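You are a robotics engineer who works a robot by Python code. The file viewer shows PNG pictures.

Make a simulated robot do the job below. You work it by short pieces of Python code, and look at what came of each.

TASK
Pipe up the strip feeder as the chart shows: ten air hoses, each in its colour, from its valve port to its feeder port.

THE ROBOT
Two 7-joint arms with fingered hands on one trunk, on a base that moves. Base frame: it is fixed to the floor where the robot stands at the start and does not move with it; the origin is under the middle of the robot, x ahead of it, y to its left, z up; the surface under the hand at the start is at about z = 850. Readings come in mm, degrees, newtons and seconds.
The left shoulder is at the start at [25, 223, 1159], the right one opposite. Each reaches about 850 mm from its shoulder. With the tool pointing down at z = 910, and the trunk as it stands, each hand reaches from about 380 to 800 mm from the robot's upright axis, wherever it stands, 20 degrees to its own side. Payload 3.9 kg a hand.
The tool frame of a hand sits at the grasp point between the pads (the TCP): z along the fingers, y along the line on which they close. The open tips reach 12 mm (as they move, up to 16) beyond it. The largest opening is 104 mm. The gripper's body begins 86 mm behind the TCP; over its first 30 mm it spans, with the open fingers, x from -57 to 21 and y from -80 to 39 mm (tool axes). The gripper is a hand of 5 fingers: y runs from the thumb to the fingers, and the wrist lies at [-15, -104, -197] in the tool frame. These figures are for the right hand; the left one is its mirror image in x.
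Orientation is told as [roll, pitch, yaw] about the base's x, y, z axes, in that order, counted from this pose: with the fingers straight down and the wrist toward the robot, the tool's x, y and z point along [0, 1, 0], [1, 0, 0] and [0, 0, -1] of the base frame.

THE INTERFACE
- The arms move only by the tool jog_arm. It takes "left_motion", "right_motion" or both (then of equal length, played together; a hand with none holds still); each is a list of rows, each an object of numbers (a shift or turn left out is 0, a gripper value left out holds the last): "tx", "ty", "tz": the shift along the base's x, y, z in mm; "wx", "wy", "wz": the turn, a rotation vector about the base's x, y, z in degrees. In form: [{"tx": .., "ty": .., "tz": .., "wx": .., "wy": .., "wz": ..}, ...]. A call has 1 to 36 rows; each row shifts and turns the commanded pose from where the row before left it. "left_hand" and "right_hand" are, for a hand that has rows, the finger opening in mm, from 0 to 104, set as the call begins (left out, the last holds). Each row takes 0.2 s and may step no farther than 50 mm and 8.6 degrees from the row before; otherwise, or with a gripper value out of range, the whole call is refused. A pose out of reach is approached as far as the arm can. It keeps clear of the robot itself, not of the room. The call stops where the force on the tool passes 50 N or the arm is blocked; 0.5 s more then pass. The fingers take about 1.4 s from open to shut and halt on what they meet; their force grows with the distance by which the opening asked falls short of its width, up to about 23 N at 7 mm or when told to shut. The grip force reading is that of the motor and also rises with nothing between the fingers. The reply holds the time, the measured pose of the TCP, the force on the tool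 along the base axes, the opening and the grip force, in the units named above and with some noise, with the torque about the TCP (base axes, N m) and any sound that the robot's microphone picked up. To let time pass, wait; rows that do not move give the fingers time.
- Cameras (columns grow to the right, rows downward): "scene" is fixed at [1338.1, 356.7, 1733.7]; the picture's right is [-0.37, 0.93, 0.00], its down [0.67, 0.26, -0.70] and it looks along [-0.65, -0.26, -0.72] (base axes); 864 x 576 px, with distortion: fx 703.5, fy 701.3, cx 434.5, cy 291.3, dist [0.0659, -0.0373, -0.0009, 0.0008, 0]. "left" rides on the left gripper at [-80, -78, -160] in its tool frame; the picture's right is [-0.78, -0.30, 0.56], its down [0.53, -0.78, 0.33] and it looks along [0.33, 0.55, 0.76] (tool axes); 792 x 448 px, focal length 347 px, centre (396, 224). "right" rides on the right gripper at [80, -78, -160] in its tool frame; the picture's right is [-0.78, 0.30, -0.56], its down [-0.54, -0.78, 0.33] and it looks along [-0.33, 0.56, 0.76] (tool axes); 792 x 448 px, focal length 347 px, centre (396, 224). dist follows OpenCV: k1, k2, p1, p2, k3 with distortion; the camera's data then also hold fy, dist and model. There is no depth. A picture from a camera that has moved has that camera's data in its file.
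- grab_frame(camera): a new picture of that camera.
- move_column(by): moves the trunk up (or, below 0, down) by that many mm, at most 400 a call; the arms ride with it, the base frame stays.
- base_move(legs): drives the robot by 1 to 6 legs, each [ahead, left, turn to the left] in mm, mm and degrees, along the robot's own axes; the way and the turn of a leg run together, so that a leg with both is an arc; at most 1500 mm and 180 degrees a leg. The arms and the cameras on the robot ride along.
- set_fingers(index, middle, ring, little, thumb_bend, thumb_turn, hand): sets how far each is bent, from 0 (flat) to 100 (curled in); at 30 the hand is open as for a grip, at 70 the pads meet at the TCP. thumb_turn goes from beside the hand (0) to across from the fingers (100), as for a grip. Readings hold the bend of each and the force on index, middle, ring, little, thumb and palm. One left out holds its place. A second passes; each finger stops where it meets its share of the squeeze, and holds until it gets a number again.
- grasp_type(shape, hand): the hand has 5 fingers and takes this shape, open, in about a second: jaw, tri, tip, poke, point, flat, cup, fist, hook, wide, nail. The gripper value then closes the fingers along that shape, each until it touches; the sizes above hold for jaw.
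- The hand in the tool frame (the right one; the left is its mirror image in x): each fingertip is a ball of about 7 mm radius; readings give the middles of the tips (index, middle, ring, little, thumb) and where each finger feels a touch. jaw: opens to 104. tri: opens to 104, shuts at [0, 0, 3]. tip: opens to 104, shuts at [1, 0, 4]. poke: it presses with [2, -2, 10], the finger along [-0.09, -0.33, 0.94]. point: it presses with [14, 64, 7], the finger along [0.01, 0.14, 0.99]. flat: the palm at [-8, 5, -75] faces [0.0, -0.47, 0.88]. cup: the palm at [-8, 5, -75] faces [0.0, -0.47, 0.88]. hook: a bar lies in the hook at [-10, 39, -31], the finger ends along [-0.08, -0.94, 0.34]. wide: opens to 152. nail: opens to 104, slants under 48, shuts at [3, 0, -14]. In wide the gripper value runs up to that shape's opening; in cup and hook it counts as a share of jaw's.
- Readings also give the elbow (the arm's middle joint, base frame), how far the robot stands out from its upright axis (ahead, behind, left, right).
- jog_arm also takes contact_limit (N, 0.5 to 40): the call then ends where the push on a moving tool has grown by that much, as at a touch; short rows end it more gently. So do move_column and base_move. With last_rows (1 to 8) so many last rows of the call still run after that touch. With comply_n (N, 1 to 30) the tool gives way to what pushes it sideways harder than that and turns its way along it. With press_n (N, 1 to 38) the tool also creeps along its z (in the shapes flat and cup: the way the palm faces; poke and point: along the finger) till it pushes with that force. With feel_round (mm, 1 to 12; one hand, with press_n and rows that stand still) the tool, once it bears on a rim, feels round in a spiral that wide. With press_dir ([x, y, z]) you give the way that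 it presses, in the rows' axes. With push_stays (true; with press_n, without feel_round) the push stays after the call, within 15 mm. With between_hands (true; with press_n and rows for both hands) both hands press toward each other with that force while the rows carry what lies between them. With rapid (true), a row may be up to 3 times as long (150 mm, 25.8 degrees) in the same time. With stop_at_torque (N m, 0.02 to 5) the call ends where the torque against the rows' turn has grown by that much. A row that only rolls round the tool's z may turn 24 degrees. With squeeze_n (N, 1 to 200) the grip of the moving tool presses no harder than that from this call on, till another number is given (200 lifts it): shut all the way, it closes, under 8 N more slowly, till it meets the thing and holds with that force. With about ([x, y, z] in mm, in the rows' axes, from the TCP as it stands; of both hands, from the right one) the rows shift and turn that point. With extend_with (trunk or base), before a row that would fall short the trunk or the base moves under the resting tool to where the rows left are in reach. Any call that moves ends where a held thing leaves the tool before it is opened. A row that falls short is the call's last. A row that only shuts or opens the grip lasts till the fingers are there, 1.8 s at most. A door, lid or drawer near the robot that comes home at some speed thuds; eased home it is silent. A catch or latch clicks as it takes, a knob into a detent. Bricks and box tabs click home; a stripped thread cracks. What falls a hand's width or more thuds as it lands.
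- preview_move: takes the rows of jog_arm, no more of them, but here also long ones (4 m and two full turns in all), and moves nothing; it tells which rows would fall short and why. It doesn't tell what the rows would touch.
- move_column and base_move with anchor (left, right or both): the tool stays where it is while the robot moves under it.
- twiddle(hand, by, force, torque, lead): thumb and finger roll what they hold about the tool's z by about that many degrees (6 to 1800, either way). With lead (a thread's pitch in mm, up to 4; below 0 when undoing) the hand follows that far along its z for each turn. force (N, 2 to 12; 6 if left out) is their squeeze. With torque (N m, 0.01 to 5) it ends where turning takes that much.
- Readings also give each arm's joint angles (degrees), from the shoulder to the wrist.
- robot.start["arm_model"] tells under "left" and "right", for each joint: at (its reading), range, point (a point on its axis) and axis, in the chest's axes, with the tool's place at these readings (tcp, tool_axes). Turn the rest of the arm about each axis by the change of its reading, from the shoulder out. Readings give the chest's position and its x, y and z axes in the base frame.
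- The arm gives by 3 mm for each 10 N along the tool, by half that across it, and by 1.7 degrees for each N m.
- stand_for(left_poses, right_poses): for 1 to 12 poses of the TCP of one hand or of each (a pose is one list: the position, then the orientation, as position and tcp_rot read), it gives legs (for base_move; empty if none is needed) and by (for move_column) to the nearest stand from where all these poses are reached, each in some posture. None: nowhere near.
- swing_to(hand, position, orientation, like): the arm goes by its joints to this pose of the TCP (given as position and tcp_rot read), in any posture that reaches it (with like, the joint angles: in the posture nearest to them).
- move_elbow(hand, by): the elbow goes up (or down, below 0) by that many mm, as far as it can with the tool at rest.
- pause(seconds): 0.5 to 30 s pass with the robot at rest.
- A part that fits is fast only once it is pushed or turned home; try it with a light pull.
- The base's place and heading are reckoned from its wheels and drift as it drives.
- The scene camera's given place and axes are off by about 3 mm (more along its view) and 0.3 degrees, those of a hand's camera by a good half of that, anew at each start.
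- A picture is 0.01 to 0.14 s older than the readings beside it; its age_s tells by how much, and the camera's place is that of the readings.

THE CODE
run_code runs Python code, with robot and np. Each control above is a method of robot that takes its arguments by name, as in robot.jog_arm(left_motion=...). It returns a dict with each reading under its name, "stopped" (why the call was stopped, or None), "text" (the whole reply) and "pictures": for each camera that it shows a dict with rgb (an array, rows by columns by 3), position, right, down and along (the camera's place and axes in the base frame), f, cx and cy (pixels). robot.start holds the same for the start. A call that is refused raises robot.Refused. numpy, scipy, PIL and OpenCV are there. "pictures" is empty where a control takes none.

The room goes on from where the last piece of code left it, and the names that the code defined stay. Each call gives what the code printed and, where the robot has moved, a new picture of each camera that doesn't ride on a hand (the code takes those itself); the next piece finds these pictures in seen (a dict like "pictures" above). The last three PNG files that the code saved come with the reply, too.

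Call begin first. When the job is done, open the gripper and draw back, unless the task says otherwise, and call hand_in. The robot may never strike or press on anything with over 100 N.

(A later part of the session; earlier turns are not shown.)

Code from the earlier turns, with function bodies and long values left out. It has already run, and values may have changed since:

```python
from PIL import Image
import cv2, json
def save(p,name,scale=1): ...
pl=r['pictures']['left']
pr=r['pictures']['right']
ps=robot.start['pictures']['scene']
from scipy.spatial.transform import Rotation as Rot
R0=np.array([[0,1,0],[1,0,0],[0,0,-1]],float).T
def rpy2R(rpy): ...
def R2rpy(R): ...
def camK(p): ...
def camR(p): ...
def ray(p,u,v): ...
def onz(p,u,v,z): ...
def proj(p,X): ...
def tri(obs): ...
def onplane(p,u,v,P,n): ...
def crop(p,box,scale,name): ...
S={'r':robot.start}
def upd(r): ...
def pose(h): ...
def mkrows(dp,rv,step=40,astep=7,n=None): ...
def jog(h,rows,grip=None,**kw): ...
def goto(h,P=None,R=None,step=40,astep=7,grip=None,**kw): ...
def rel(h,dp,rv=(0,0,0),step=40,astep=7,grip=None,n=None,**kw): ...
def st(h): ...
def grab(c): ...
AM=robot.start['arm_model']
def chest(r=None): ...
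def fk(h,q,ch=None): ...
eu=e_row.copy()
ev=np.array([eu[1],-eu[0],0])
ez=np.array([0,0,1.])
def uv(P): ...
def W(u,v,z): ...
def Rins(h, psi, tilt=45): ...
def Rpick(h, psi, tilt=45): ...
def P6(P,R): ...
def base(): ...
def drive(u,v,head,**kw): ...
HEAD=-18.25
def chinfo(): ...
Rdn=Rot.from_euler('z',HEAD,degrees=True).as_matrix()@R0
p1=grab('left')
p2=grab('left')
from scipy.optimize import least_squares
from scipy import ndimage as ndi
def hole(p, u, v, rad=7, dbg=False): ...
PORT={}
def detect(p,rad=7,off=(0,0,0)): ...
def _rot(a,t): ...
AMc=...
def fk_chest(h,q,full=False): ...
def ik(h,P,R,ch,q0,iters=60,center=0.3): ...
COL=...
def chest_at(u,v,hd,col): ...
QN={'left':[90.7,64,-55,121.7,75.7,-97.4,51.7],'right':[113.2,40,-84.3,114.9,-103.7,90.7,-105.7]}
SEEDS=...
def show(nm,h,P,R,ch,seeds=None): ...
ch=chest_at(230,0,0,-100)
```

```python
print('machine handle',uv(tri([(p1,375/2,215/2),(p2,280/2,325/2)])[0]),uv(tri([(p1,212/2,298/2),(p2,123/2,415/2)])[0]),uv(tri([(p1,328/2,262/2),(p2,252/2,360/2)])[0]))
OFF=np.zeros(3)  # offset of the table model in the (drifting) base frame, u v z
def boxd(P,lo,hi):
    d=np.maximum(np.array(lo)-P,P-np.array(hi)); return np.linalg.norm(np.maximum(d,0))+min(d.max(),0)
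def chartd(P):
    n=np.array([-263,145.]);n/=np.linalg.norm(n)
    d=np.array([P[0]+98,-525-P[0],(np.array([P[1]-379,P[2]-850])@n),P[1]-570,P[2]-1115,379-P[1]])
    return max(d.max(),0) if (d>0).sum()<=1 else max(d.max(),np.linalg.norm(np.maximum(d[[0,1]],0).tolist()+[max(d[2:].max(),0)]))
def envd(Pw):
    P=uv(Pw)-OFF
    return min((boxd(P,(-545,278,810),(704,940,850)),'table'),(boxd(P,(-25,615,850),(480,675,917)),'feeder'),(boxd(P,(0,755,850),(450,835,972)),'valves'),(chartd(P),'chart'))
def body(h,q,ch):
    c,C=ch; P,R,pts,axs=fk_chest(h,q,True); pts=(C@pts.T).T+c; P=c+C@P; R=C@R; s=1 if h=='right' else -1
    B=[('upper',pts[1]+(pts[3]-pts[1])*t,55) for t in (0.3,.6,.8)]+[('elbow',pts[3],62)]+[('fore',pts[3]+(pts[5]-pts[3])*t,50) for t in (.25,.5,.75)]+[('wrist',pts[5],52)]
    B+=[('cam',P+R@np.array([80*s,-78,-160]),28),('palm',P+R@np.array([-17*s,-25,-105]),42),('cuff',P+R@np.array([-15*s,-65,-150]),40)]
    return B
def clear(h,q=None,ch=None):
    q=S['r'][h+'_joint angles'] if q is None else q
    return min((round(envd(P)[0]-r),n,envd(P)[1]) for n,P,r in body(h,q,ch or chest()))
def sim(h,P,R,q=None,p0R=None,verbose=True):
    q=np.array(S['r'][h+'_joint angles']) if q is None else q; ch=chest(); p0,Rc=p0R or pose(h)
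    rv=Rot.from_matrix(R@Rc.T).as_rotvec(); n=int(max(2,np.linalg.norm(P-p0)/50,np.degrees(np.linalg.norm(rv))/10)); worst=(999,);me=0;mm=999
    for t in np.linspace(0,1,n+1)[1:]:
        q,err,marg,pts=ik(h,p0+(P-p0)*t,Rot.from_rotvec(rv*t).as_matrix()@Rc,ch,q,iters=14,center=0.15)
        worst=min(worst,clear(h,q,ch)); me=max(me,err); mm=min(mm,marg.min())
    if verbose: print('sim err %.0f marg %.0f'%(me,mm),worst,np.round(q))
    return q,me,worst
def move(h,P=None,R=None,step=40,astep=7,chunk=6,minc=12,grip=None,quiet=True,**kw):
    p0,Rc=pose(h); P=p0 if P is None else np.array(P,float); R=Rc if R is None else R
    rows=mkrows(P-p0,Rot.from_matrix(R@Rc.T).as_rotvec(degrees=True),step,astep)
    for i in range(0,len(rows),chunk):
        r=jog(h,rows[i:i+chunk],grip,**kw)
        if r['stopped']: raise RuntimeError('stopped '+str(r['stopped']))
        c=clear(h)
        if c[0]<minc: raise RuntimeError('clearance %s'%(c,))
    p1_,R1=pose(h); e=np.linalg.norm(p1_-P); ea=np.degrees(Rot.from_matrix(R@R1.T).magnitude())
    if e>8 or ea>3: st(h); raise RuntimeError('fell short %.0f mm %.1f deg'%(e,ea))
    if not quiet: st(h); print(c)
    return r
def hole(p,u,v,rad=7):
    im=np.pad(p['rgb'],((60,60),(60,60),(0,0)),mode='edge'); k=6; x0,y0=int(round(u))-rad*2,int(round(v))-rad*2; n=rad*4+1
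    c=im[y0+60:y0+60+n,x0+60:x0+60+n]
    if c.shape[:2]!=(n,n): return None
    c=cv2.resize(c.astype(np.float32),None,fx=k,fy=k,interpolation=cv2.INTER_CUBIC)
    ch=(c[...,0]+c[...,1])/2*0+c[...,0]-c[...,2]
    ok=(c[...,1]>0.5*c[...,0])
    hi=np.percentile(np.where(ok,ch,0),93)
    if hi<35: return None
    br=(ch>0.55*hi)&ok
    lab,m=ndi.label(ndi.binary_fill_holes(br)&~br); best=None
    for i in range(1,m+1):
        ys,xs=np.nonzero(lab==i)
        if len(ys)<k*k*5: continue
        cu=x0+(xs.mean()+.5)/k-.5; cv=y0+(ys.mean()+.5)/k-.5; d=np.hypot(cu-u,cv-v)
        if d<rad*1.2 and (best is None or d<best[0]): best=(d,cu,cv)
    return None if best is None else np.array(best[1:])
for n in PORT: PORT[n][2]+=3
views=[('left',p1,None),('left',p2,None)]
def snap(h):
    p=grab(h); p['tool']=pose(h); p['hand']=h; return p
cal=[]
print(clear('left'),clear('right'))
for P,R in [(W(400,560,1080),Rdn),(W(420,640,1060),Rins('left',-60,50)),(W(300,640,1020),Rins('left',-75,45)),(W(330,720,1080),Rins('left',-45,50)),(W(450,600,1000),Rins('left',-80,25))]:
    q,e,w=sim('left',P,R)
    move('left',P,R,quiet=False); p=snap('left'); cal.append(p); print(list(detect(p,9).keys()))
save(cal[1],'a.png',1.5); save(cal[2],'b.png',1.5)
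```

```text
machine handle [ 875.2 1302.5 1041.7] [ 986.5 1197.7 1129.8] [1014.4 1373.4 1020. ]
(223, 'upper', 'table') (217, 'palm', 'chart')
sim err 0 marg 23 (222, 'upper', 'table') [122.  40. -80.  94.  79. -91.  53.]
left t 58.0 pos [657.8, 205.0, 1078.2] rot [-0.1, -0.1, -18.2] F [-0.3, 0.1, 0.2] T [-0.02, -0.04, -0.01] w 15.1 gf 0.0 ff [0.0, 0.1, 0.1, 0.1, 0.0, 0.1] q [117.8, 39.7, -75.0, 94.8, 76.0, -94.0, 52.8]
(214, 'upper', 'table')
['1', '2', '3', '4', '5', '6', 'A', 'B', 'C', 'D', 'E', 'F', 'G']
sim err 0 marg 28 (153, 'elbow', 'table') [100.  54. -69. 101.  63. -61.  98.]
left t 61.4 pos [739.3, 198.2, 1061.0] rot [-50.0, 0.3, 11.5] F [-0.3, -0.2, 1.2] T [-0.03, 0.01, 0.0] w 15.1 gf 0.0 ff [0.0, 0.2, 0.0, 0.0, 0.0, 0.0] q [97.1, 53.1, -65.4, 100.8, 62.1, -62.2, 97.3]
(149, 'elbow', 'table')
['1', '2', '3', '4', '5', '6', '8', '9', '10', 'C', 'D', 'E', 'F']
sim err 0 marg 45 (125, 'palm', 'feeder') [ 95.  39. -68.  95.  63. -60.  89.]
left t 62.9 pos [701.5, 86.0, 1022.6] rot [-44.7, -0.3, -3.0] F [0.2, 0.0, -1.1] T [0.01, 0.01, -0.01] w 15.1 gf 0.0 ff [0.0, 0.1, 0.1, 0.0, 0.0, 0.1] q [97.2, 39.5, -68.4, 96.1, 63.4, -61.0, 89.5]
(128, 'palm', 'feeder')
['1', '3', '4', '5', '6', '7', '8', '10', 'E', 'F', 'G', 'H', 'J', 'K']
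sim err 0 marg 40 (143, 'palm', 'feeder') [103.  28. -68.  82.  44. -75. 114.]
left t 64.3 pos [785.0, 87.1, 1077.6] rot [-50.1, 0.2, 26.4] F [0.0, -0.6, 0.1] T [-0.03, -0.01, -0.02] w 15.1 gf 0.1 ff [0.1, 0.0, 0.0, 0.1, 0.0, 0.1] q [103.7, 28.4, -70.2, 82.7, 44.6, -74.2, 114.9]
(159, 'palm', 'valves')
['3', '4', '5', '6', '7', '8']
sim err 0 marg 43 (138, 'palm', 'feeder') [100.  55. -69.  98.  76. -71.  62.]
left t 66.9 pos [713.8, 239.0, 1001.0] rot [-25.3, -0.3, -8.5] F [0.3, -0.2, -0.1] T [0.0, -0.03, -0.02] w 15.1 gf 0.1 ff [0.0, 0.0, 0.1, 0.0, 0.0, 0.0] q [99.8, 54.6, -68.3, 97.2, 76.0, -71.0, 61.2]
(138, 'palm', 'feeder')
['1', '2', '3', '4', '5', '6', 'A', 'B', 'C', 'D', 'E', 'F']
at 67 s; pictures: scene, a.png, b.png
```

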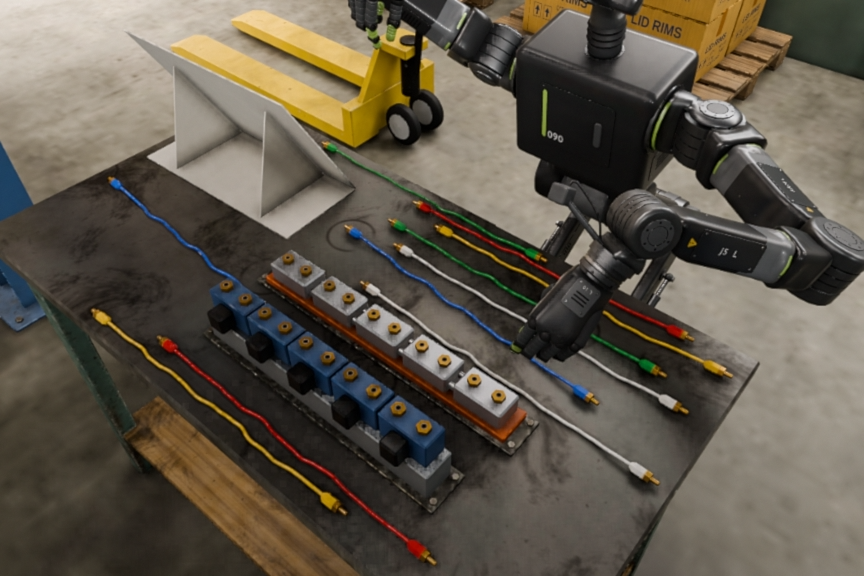

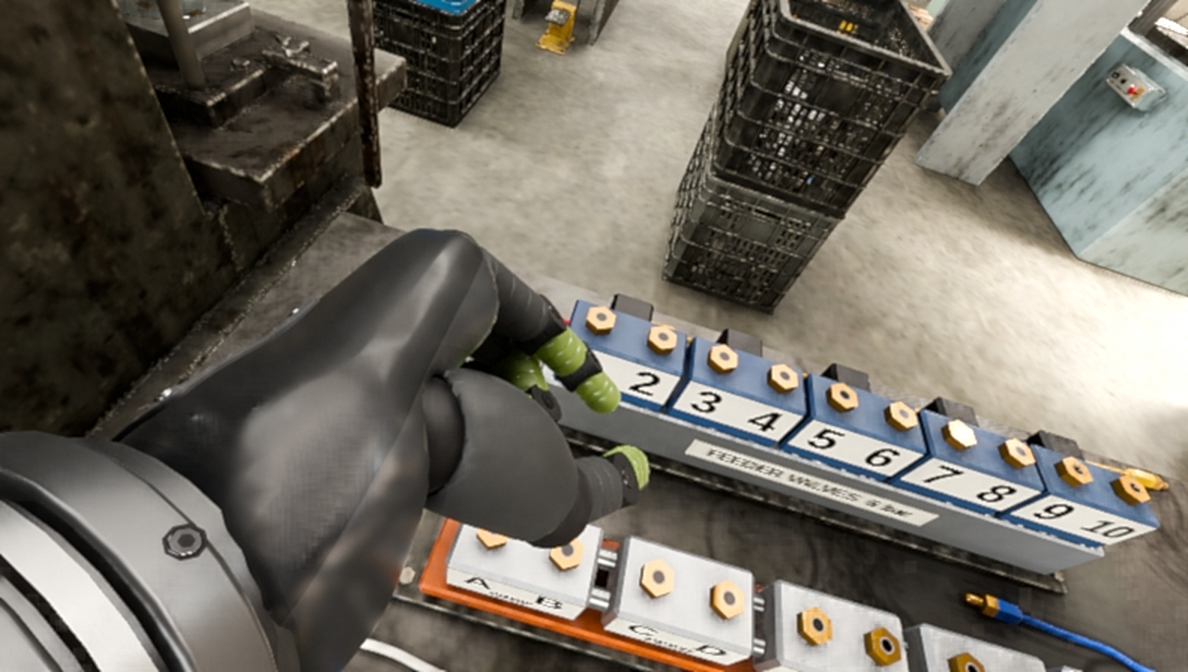

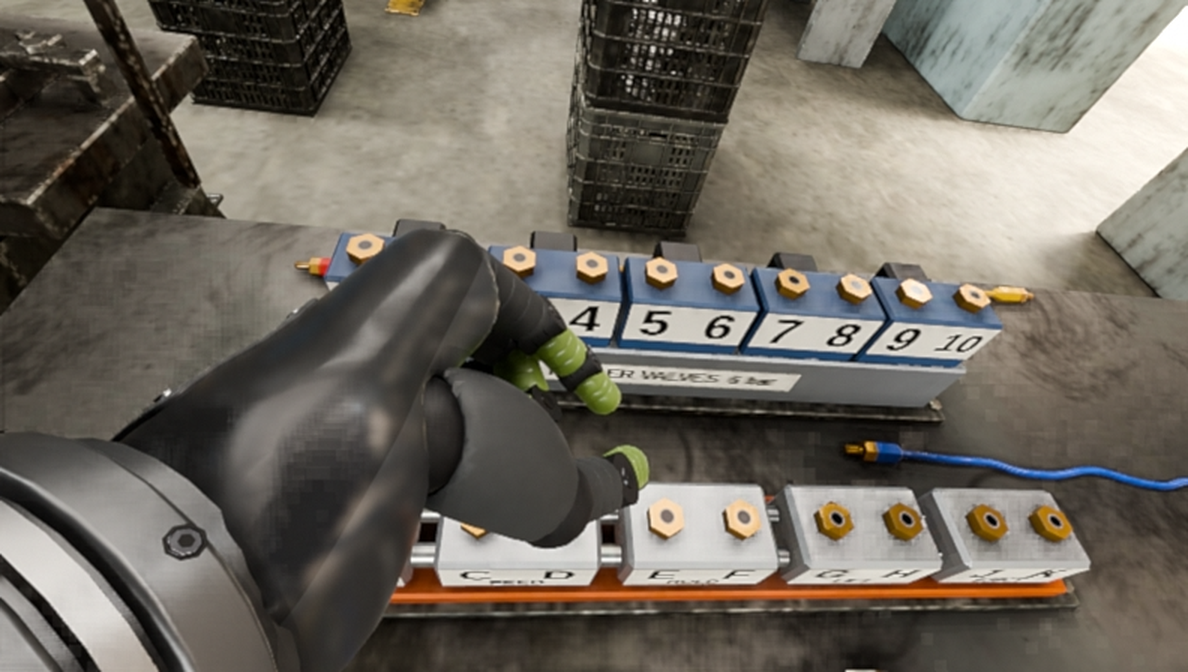

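```python
CAMC={'left':np.zeros(6),'right':np.zeros(6),'scene':np.zeros(6)}
def corr(p,c):
    q=dict(p); R=camR(p); q['position']=np.array(p['position'])+R@c[:3]; R2=R@Rot.from_rotvec(c[3:],degrees=True).as_matrix()
    q['right'],q['down'],q['along']=R2.T; return q
def portmodel(x):
    uvv,vv,zv,uf,vf,zf,yaw=x; out={}
    for i in range(10): out[str(i+1)]=np.array([uvv-44*i,vv,zv])
    for i,n in enumerate('ABCDEFGHJK'): out[n]=np.array([uf-100*(i//2)-44*(i%2),vf,zf])
    for n in out: out[n][1]+=np.radians(yaw)*(out[n][0]-226)
    return out
obs=[(p,detect(p,9)) for p in [p1,p2]+cal]
def res(x):
    M=portmodel(x[:7]); e=[]
    for p,d in obs:
        q=corr(p,x[7:13]); ns=list(d); e+=list((proj(q,[W(*M[n]) for n in ns])-np.array([d[n] for n in ns])).ravel())
    return np.r_[e,x[7:10]/2*0.3,x[10:13]/0.2*0.3]
s=least_squares(res,np.r_[424,780,971,449,645,917,0,np.zeros(6)],loss='soft_l1',f_scale=0.4)
np.set_printoptions(precision=2); print(s.x,np.sqrt(np.mean(s.fun**2)),np.median(np.abs(s.fun)))
CAMC['left']=s.x[7:13]; PORT=portmodel(s.x[:7])
for p,d in obs:
    q=corr(p,CAMC['left']); print(np.median([proj(q,W(*PORT[n]))[0]-d[n] for n in d],axis=0),len(d))
d=detect(ps,6); ns=list(d)
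s2=least_squares(lambda c:np.r_[(proj(corr(ps,c),[W(*PORT[n]) for n in ns])-np.array([d[n] for n in ns])).ravel(),c[:3]/4*.3,c[3:]/.3*.3],np.zeros(6)); print(s2.x,np.sqrt(np.mean(s2.fun**2)))
CAMC['scene']=s2.x
np.set_printoptions(precision=1)
def snap(h):
    p=grab(h); p=corr(p,CAMC[h]); p['cam']=h
    if h!='scene': p['tool']=pose(h)
    return p
q,e,w=sim('left',W(640,560,960),Rpick('left',90,20))
q,e,w=sim('left',W(660,588,900),Rpick('left',90,40),q,(W(640,560,960),Rpick('left',90,20)))
```

```text
[427.56 781.5  971.6  450.84 646.61 917.35  -0.15   0.13  -0.32   1.2   -0.05  -0.2   -0.1 ] 0.7188288692951841 0.4054565052902177
[ 0.19 -0.04] 11
[0.36 0.43] 17
[-0.71 -0.66] 13
[-1.4   0.28] 13
[ 0.43 -0.58] 14
[ 0.84 -0.03] 6
[-0.21  0.34] 12
[ 3.16  0.26 -2.05 -0.02 -0.13 -0.33] 0.10496620144695348
sim err 0 marg 32 (146, 'palm', 'feeder') [105.  66. -79. 101.  60. -83.  27.]
sim err 0 marg 31 (91, 'cam', 'feeder') [ 99.  60. -87. 100.  38. -84.  28.]
at 67 s; pictures: none, as the robot has not moved
```

```python
move('left',W(600,570,980),Rpick('left',90,15),grip=36,quiet=False)
pa=snap('left')
move('left',W(650,588,910),Rpick('left',90,40),quiet=False)
pb=snap('left')
def zoom(p,X,half=40,k=8):
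    c=proj(p,X)[0] if len(X)==3 else np.array(X); x0,y0=int(c[0])-half,int(c[1])-half
    im=Image.fromarray(p['rgb']).crop((x0,y0,x0+2*half,y0+2*half)).resize((2*half*k,2*half*k),Image.BICUBIC)
    return im,(x0,y0,k)
def unz(z,x,y): return z[0]+(x+.5)/z[2]-.5, z[1]+(y+.5)/z[2]-.5
def hcat(ims,name):
    im=Image.new('RGB',(sum(i.width for i in ims),max(i.height for i in ims))); x=0
    for i in ims: im.paste(i,(x,0)); x+=i.width
    im.save(name)
ia,za=zoom(pa,W(657,588,858)); ib,zb=zoom(pb,W(657,588,858)); hcat([ia,ib],'a.png'); save(pb,'b.png')
```

```text
left t 68.7 pos [728.0, 391.4, 979.6] rot [15.4, -0.1, -17.8] F [0.5, 0.5, 0.4] T [-0.01, 0.0, 0.02] w 34.8 gf 0.1 ff [0.0, 0.1, 0.0, 0.0, 0.1, 0.0] q [107.1, 61.6, -77.2, 99.8, 63.5, -86.4, 30.6]
(171, 'elbow', 'table')
left t 70.0 pos [761.3, 433.1, 911.6] rot [39.6, 0.2, -18.3] F [0.0, -0.6, -0.1] T [0.0, -0.01, 0.02] w 34.8 gf 0.1 ff [0.0, 0.0, 0.0, 0.0, 0.1, 0.0] q [103.9, 59.3, -90.3, 101.1, 41.1, -85.5, 28.8]
(99, 'cam', 'feeder')
at 70 s; pictures: scene, a.png, b.png
```

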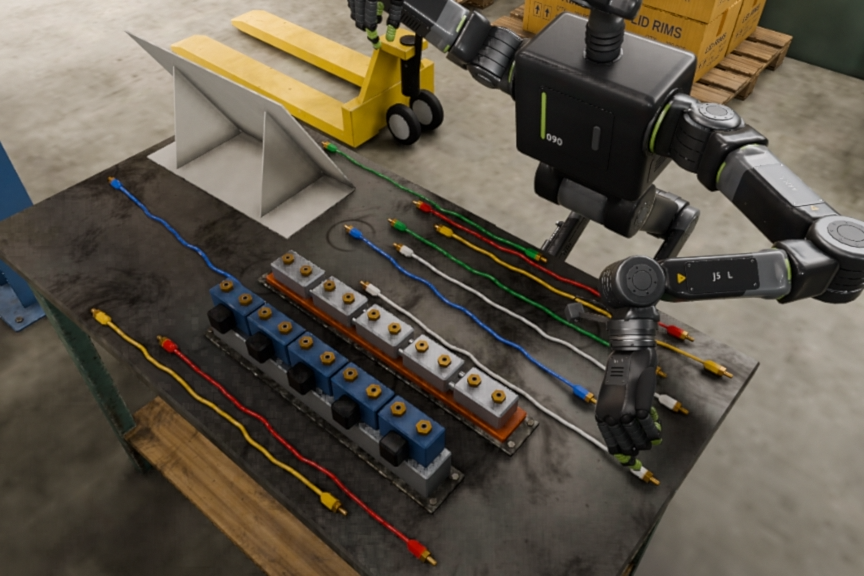

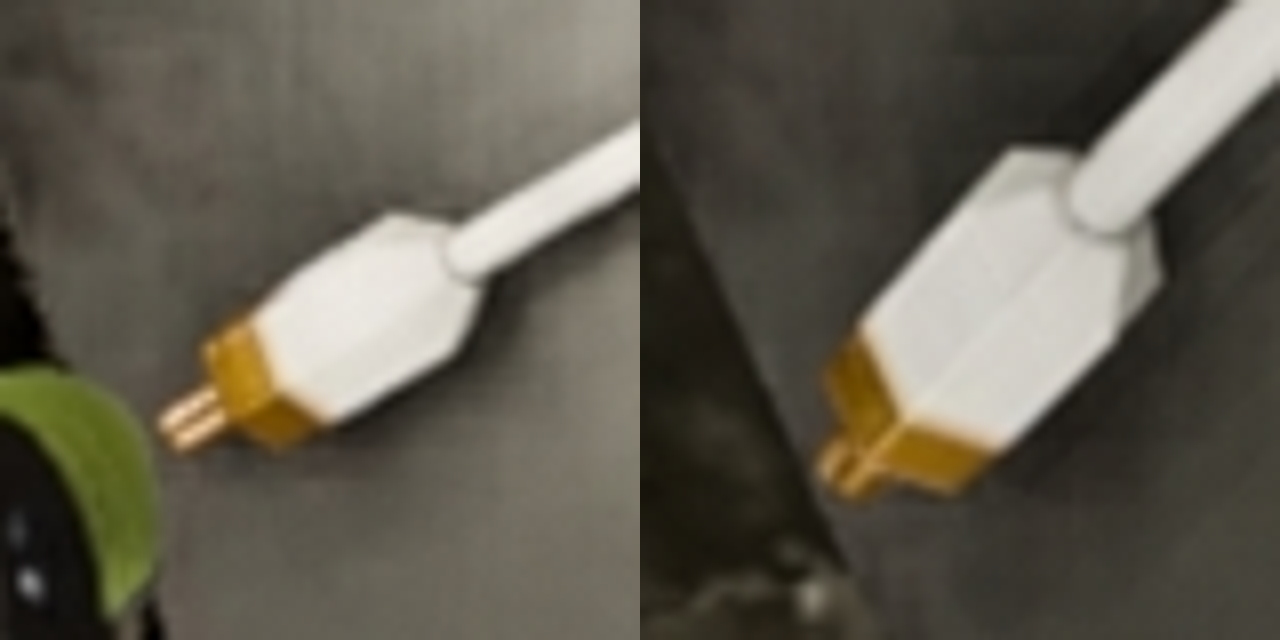

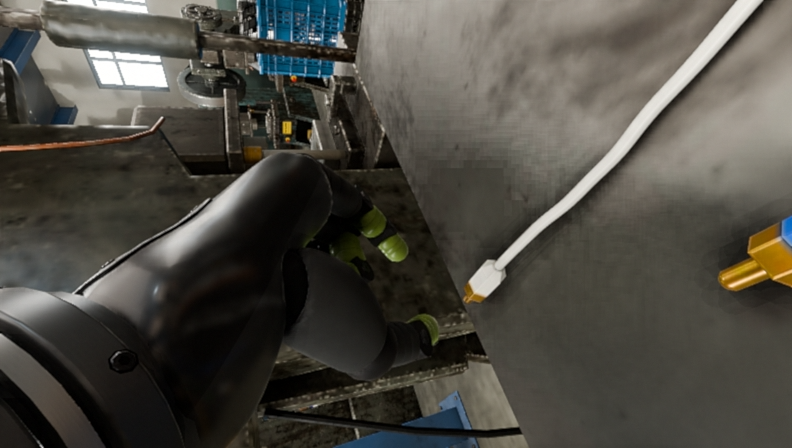

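```python
F=dict(nt=((272,385),(265,418)),ft=((252,315),(222,322)),nb=((330,425),(365,450)),tip=((172,432),(198,478)),entry=((462,252),(465,195)),rft=((390,213),(375,148)),rnb=((455,352),(525,280)),bnb=((282,450),(312,492)),bft=((200,350),(180,378)))
for k,(a,b) in F.items():
    X,e=tri([(pa,*unz(za,*a)),(pb,*unz(zb,*b))]); print(k,uv(X),np.round(e,1))
q=snap('scene'); i1,z1=zoom(q,W(657,588,858),25,12); i2,z2=zoom(q,W(530,525,858),25,12); hcat([i1,i2],'a.png')
i1,z1=zoom(p2,(722,312),40,8);i2,z2=zoom(p2,(668,162),40,8);hcat([i1,i2],'b.png')
```

```text
nt [664.8 585.  861.6] [0.1 0.1]
ft [662.9 592.7 862.7] [0. 0.]
nb [664.5 580.4 854.6] [0.1 0.1]
tip [683.7 588.6 857.4] [0. 0.]
entry [639.5 588.4 854.5] [0. 0.]
rft [645.6 596.6 854.8] [0.1 0.1]
rnb [652.8 585.3 842.3] [1.6 1.6]
bnb [670.4 580.2 856.7] [0.1 0.1]
bft [671.3 592.5 863. ] [0.2 0.2]
at 70 s; pictures: a.png, b.png
```

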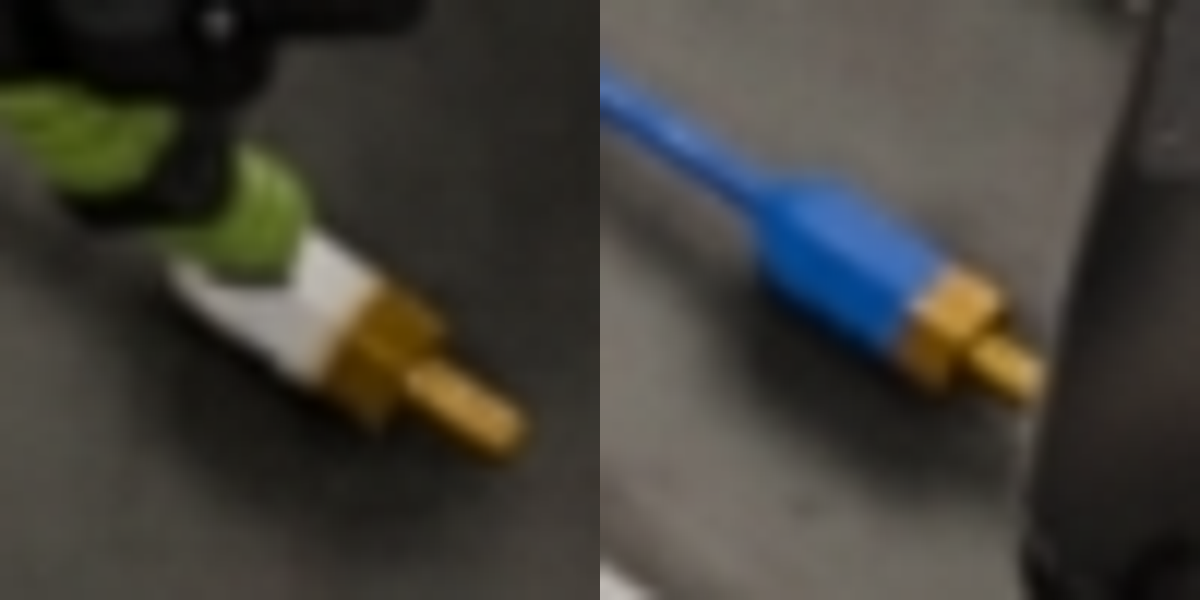

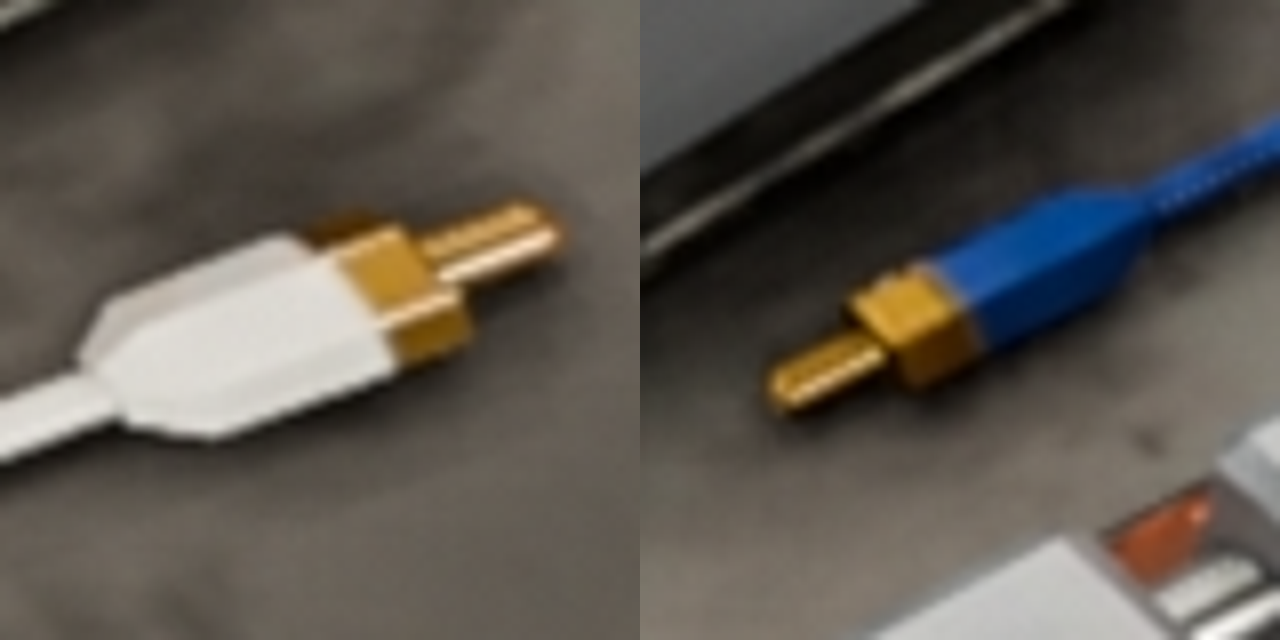

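```python
def pinchpt(h):
    ft=np.array(S['r'][h+'_fingertips']); return (ft[0]+ft[4])/2
def tcp_for(h,X,R,pp=None):
    pp=pinchpt(h) if pp is None else pp
    return np.array(X)-R@pp
Rp=Rpick('left',90,40)
G=W(685-33,588.5,858)
print(pinchpt('left'))
move('left',tcp_for('left',G+[0,0,14],Rp),Rp,step=20)
move('left',tcp_for('left',G+[0,0,14],Rp),Rp,step=20)
pc=snap('left')
r=rel('left',(0,0,-18),step=2,contact_limit=2.5); st('left')
P,R=pose('left'); print(uv(P+R@pinchpt('left')))
pd=snap('left'); q=snap('scene')
hcat([zoom(pc,G,60,4)[0],zoom(pd,G,60,4)[0],zoom(q,G,30,8)[0]],'a.png')
```

```text
[ 0.2 -0.6  3.6]
STOPPED: stopped in row 9 (left hand): the force on the tool changed by as much as was asked; the commanded pose now lies on the row's line, as far along as the tool got
left t 74.6 pos [763.1, 429.2, 861.2] rot [40.3, 0.3, -18.0] F [-0.5, -0.1, 0.9] T [0.0, -0.03, 0.02] w 36.0 gf 0.1 ff [1.1, 0.0, 0.0, 0.0, 0.1, 0.1] q [98.0, 58.5, -91.6, 100.6, 35.9, -82.8, 33.5]
[649.1 589.7 858.6]
at 75 s; pictures: scene, a.png
```

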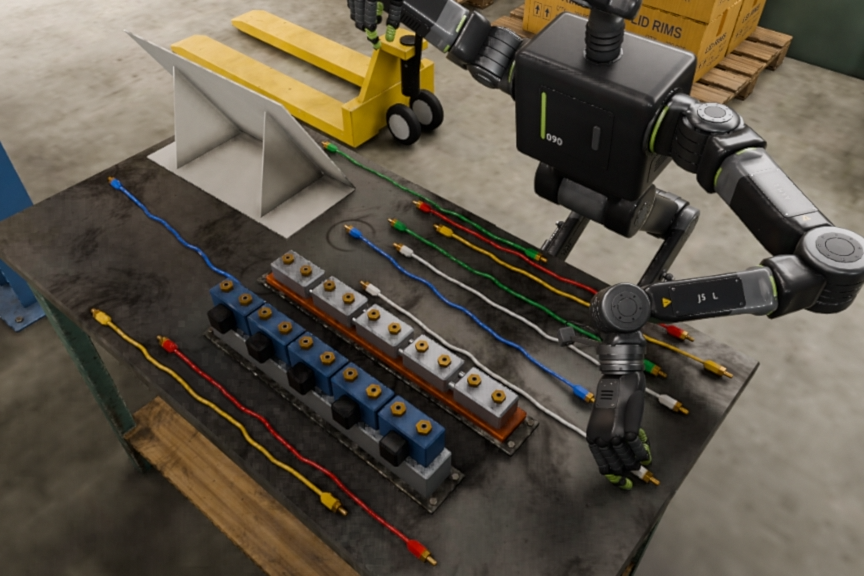

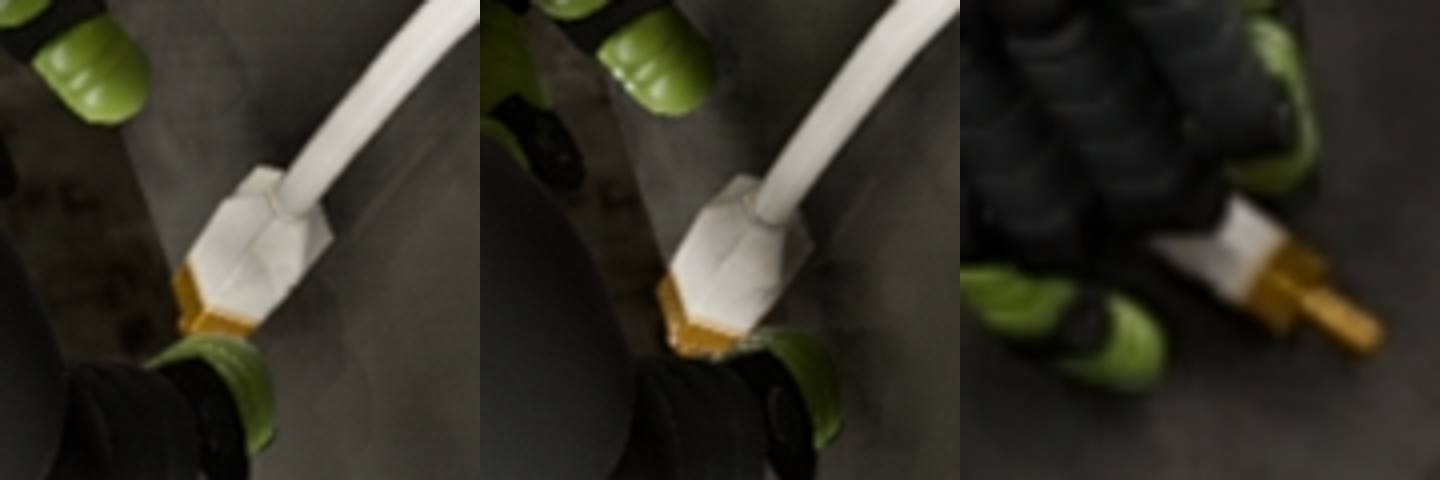

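```python
def fine(h,P,R=None,tol=0.7,n=4):
    for i in range(n):
        p0,Rc=pose(h); dp=np.array(P)-p0; rv=np.zeros(3) if R is None else Rot.from_matrix(R@Rc.T).as_rotvec(degrees=True)
        if np.linalg.norm(dp)<tol and np.linalg.norm(rv)<0.6: break
        if np.linalg.norm(dp)>25: raise RuntimeError('fine: too far')
        r=jog(h,mkrows(dp,rv,10,3)+[{}])
        if r['stopped']: raise RuntimeError(r['stopped'])
fine('left',tcp_for('left',W(652.5,588.5,859.3),Rp),Rp); st('left')
r=jog('left',[{}],grip=0); st('left'); print(r['left_fingertips']); print(r['text'])
pd=snap('left'); q=snap('scene')
r=rel('left',(0,0,40),step=8); st('left'); print(r['left_fingertips'])
pe=snap('left'); q2=snap('scene')
hcat([zoom(pd,G,60,3)[0],zoom(q,G,30,6)[0],zoom(pe,G+[0,0,40],60,3)[0],zoom(q2,G+[0,0,40],30,6)[0]],'a.png')
```

```text
left t 77.0 pos [762.6, 433.2, 862.3] rot [39.9, 0.0, -18.2] F [-0.9, 0.2, 0.3] T [0.03, 0.0, 0.02] w 36.1 gf 0.1 ff [0.1, 0.0, 0.1, 0.1, 0.2, 0.0] q [97.8, 59.1, -91.3, 101.0, 36.0, -82.4, 33.5]
left t 78.6 pos [761.9, 433.4, 866.7] rot [39.9, -0.3, -17.9] F [-0.2, -1.0, 5.2] T [0.03, -0.03, -0.01] w 11.6 gf 17.5 ff [11.9, 0.1, 0.0, 0.0, 13.5, 0.0] q [98.0, 59.3, -91.2, 101.2, 36.0, -82.5, 33.4]
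[[-6.7, 4.6, 2.5], [9.6, -3.0, -49.4], [25.9, -7.5, -57.8], [36.4, -8.2, -63.1], [6.3, -5.8, -0.4]]
clock: 78.6
left_position: [761.9, 433.4, 866.7]
left_tcp_rot: [39.9, -0.3, -17.9]
left_force: [-0.2, -1.0, 5.2]
left_mean force: [0.08, 0.1, 1.78]
left_torque: [0.03, -0.03, -0.01]
left_gripper_width: 11.6
left_gripper_force: 17.5
left_shape: tip
left_bend: [71.0, 95.0, 97.0, 98.0, 65.0, 100.0]
left_finger forces: [11.9, 0.1, 0.0, 0.0, 13.5, 0.0]
left_fingertips: [[-6.7, 4.6, 2.5], [9.6, -3.0, -49.4], [25.9, -7.5, -57.8], [36.4, -8.2, -63.1], [6.3, -5.8, -0.4]]
left_touch: [[-5.5, 1.6, 4.6], -, -, -, [2.4, -5.5, 4.1]]
left_joint angles: [98.0, 59.3, -91.2, 101.2, 36.0, -82.5, 33.4]
left_elbow: [457.8, 609.1, 1039.9]
right_position: [356.2, -118.3, 1203.5]
right_tcp_rot: [0.1, 0.1, -18.4]
right_force: [-0.2, 0.5, -0.5]
right_mean force: [-0.04, -0.08, 0.21]
right_torque: [-0.02, -0.02, -0.03]
right_gripper_width: 14.6
right_gripper_force: 0.0
right_shape: tip
right_bend: [63.0, 93.0, 95.0, 96.0, 64.0, 100.0]
right_finger forces: [0.0, 0.0, 0.1, 0.0, 0.0, 0.0]
right_fingertips: [[0.3, 14.5, 4.2], [-9.1, -4.3, -46.6], [-25.6, -7.6, -55.0], [-37.1, -8.2, -62.0], [0.7, -15.8, 2.9]]
right_joint angles: [149.3, 52.1, -77.2, 105.5, -75.9, 109.4, -123.3]
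right_elbow: [110.8, -291.2, 1213.5]
left joints allow a turn about the tool's z of: [140.0, -60.0]
trunk travel left (down, up): [-171.0, 220.0]
robot x, y, heading: [72.7, 217.8, -18.3]
stands out: [629.0, 426.0, 562.0, 542.0]
chest position: [90.4, 210.0, 1054.0]
chest axes: [[0.9349, -0.3102, -0.1721], [0.315, 0.9491, 0.0003], [0.1633, -0.0545, 0.9851]]
STOPPED: stopped in row 4 (left hand): the held thing left the tool; the commanded pose is now the measured one
left t 79.9 pos [763.6, 434.7, 875.4] rot [40.4, 0.2, -18.0] F [0.1, -0.9, -0.1] T [0.02, -0.03, 0.02] w 0.1 gf 16.8 ff [0.1, 0.0, 0.1, 0.0, 0.0, 0.0] q [98.8, 59.1, -90.1, 101.1, 36.9, -83.9, 31.7]
[[-3.2, -1.9, 1.8], [8.7, -4.2, -46.7], [23.7, -6.6, -56.3], [36.6, -7.7, -62.3], [7.5, -0.3, 0.8]]
at 80 s; pictures: scene, a.png
```

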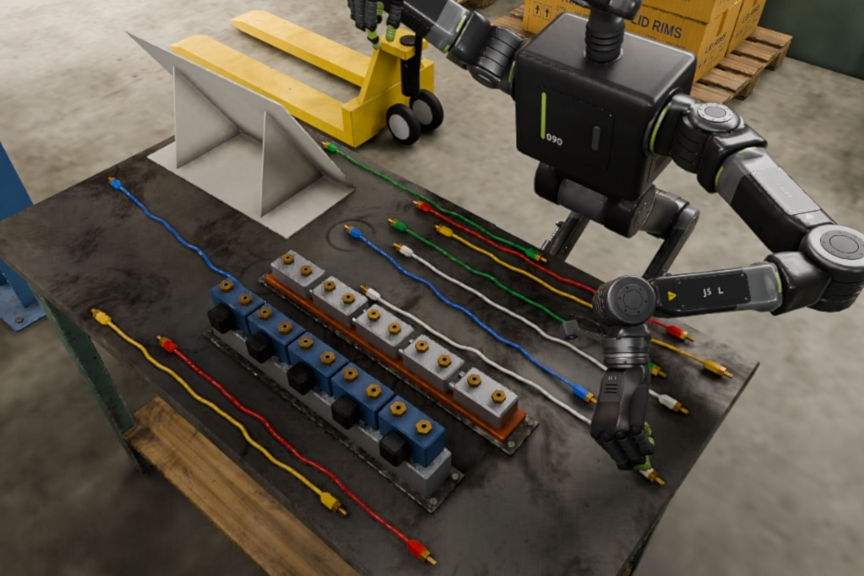

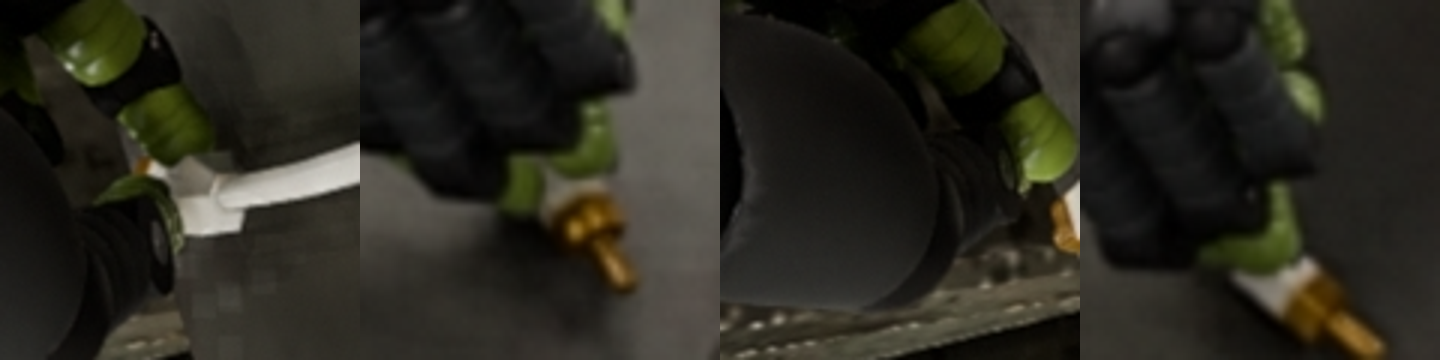

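```python
from PIL import ImageDraw
def topview(p,c,z=857.5,half=40,k=7,grid=10,marks=()):
    hu,hv=(half,half) if np.isscalar(half) else half
    us=c[0]+hu-(np.arange(int(2*hu*k))+.5)/k; vs=c[1]+hv-(np.arange(int(2*hv*k))+.5)/k
    U,V=np.meshgrid(us,vs); X=U[...,None]*eu+V[...,None]*ev+z*ez
    Xc=(X-p['position'])@camR(p); x=Xc[...,0]/Xc[...,2]; y=Xc[...,1]/Xc[...,2]
    if 'dist' in p:
        k1,k2,p1_,p2_,k3=p['dist']; r2=x*x+y*y; f=1+k1*r2+k2*r2*r2
        x,y=x*f+2*p1_*x*y+p2_*(r2+2*x*x),y*f+p1_*(r2+2*y*y)+2*p2_*x*y
    mx=np.where(Xc[...,2]>0,x*p['f']+p['cx'],-9).astype(np.float32); my=(y*p.get('fy',p['f'])+p['cy']).astype(np.float32)
    im=Image.fromarray(cv2.remap(p['rgb'],mx,my,cv2.INTER_CUBIC)); d=ImageDraw.Draw(im,'RGBA')
    px=lambda u,v:((c[0]+hu-u)*k,(c[1]+hv-v)*k)
    for u in np.arange(np.ceil((c[0]-hu)/grid)*grid,c[0]+hu,grid):
        x0=px(u,0)[0]; d.line([(x0,0),(x0,im.height)],fill=(0,255,255,70)); d.text((x0+2,2),'%d'%u,fill=(0,255,255,255))
    for v in np.arange(np.ceil((c[1]-hv)/grid)*grid,c[1]+hv,grid):
        y0=px(0,v)[1]; d.line([(0,y0),(im.width,y0)],fill=(0,255,255,70)); d.text((2,y0+2),'%d'%v,fill=(0,255,255,255))
    for m in marks:
        x0,y0=px(m[0],m[1]); d.ellipse([x0-3,y0-3,x0+3,y0+3],outline=(255,0,255,255))
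    return im
jog('left',[{}],grip=36)
move('left',W(650,620,930),Rpick('left',90,0),quiet=False)
pa=snap('left'); q=snap('scene')
hcat([topview(pa,(655,590)),topview(q,(655,590))],'a.png')
```

```text
left t 83.4 pos [793.1, 422.8, 929.2] rot [-0.1, 0.1, -18.2] F [0.4, 0.3, 0.2] T [0.01, 0.02, -0.01] w 36.0 gf 0.0 ff [0.1, 0.0, 0.0, 0.1, 0.0, 0.0] q [102.4, 62.6, -77.5, 80.1, 77.2, -69.3, 18.3]
(144, 'palm', 'table')
at 83 s; pictures: scene, a.png
```

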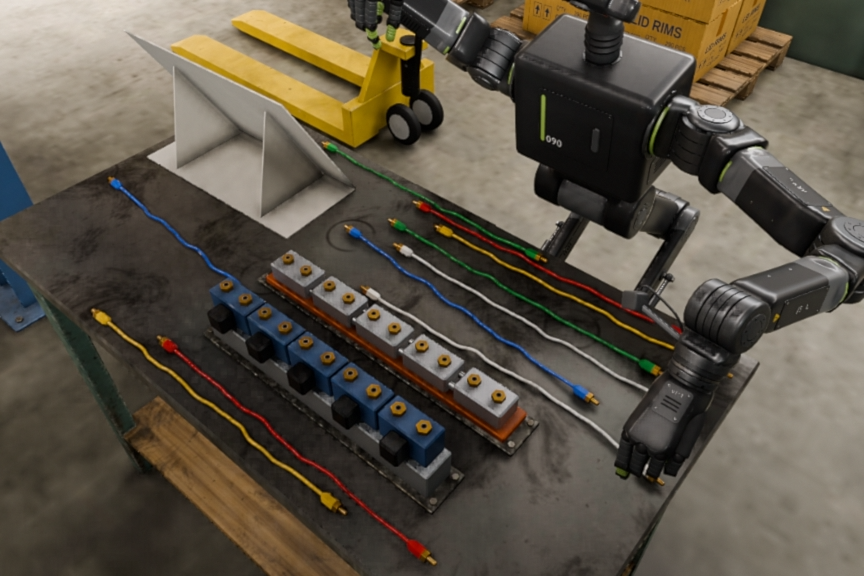

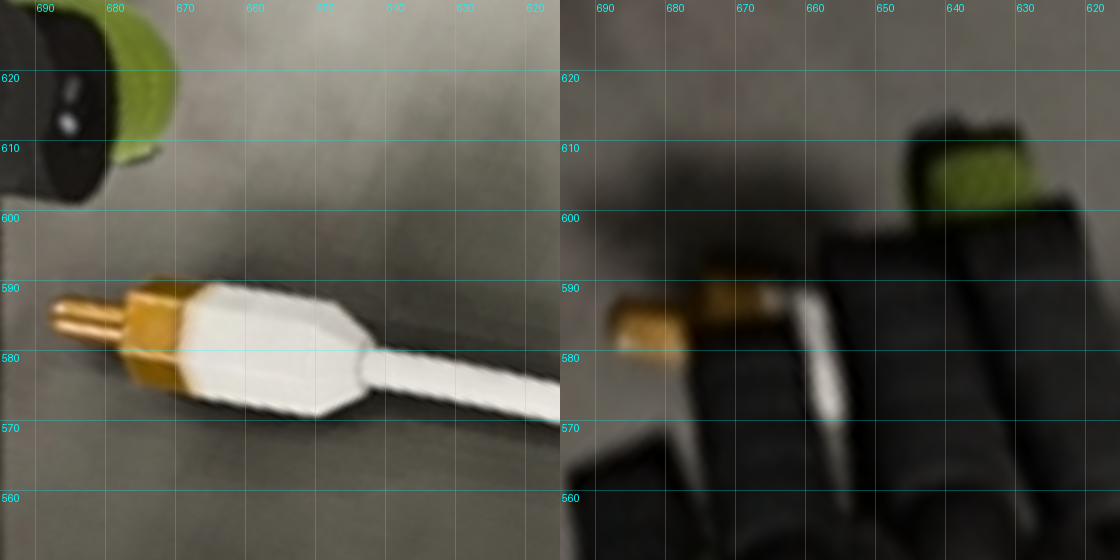

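```python
def plugframe(tip,entry,s=32):
    tip=np.array(tip,float); d=tip-np.array(entry,float); d/=np.linalg.norm(d); psi=np.degrees(np.arctan2(d[0],d[1])); return tip-d*s,psi
def fing(h):
    r=S['r']; ft=np.array(r[h+'_fingertips']); print('  idx',ft[0],'mid',ft[1],'thumb',ft[4],'touch',r.get(h+'_touch'),'ff',r[h+'_finger forces'],'w',r[h+'_gripper_width'],'F',r[h+'_force'],'pos',uv(r[h+'_position']))
g,psi=plugframe((687.5,585),(642,577.7)); Rp=Rpick('left',psi,40); G=W(g[0],g[1],858)
jog('left',[{}],grip=28)
move('left',tcp_for('left',G+[0,0,30],Rp),Rp); fine('left',tcp_for('left',G+[0,0,16],Rp),Rp); fine('left',tcp_for('left',G+[0,0,3],Rp),Rp)
r=jog('left',[{}]*3,press_n=3,press_dir=[0,0,-1]); fing('left')
r=jog('left',[{}]*5,grip=0,press_n=3,press_dir=[0,0,-1],squeeze_n=5); fing('left')
pd=snap('left'); q=snap('scene')
r=rel('left',(0,0,40),step=8); fing('left')
pe=snap('left'); q2=snap('scene')
hcat([zoom(pd,G,60,3)[0],zoom(q,G,30,6)[0],zoom(pe,G+[0,0,40],60,3)[0],zoom(q2,G+[0,0,40],30,6)[0]],'a.png')
```

```text
idx [ 0.4 20.7  4.8] mid [  8.7  -4.1 -47.5] thumb [  0.7 -22.6   3.5] touch [[-3.5, 23.5, 12.0], None, None, None, [-1.7, -25.0, 12.3]] ff [0.8, 0.0, 0.0, 0.0, 2.6, 0.0] w 25.6 F [0.0, -0.4, 4.7] pos [652.4 580.5 860.6]
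  idx [-1.2 12.7  4.9] mid [  8.2  -4.2 -53. ] thumb [  0.9 -11.3   3.3] touch [[-1.9, 9.8, 7.4], None, None, None, [-0.9, -7.7, 6.0]] ff [7.4, 0.1, 0.0, 0.0, 5.5, 0.0] w 7.3 F [-0.7, 0.2, 3.1] pos [653.  578.6 860.8]
STOPPED: stopped in row 4 (left hand): the held thing left the tool; the commanded pose is now the measured one
  idx [-1.4  7.8  5.2] mid [  9.5  -4.2 -46.2] thumb [-0.2 -7.8  2.6] touch None ff [0.0, 0.0, 0.0, 0.0, 0.0, 0.1] w 0.0 F [0.2, 1.0, 0.1] pos [653.6 580.1 880. ]
at 96 s; pictures: scene, a.png
```

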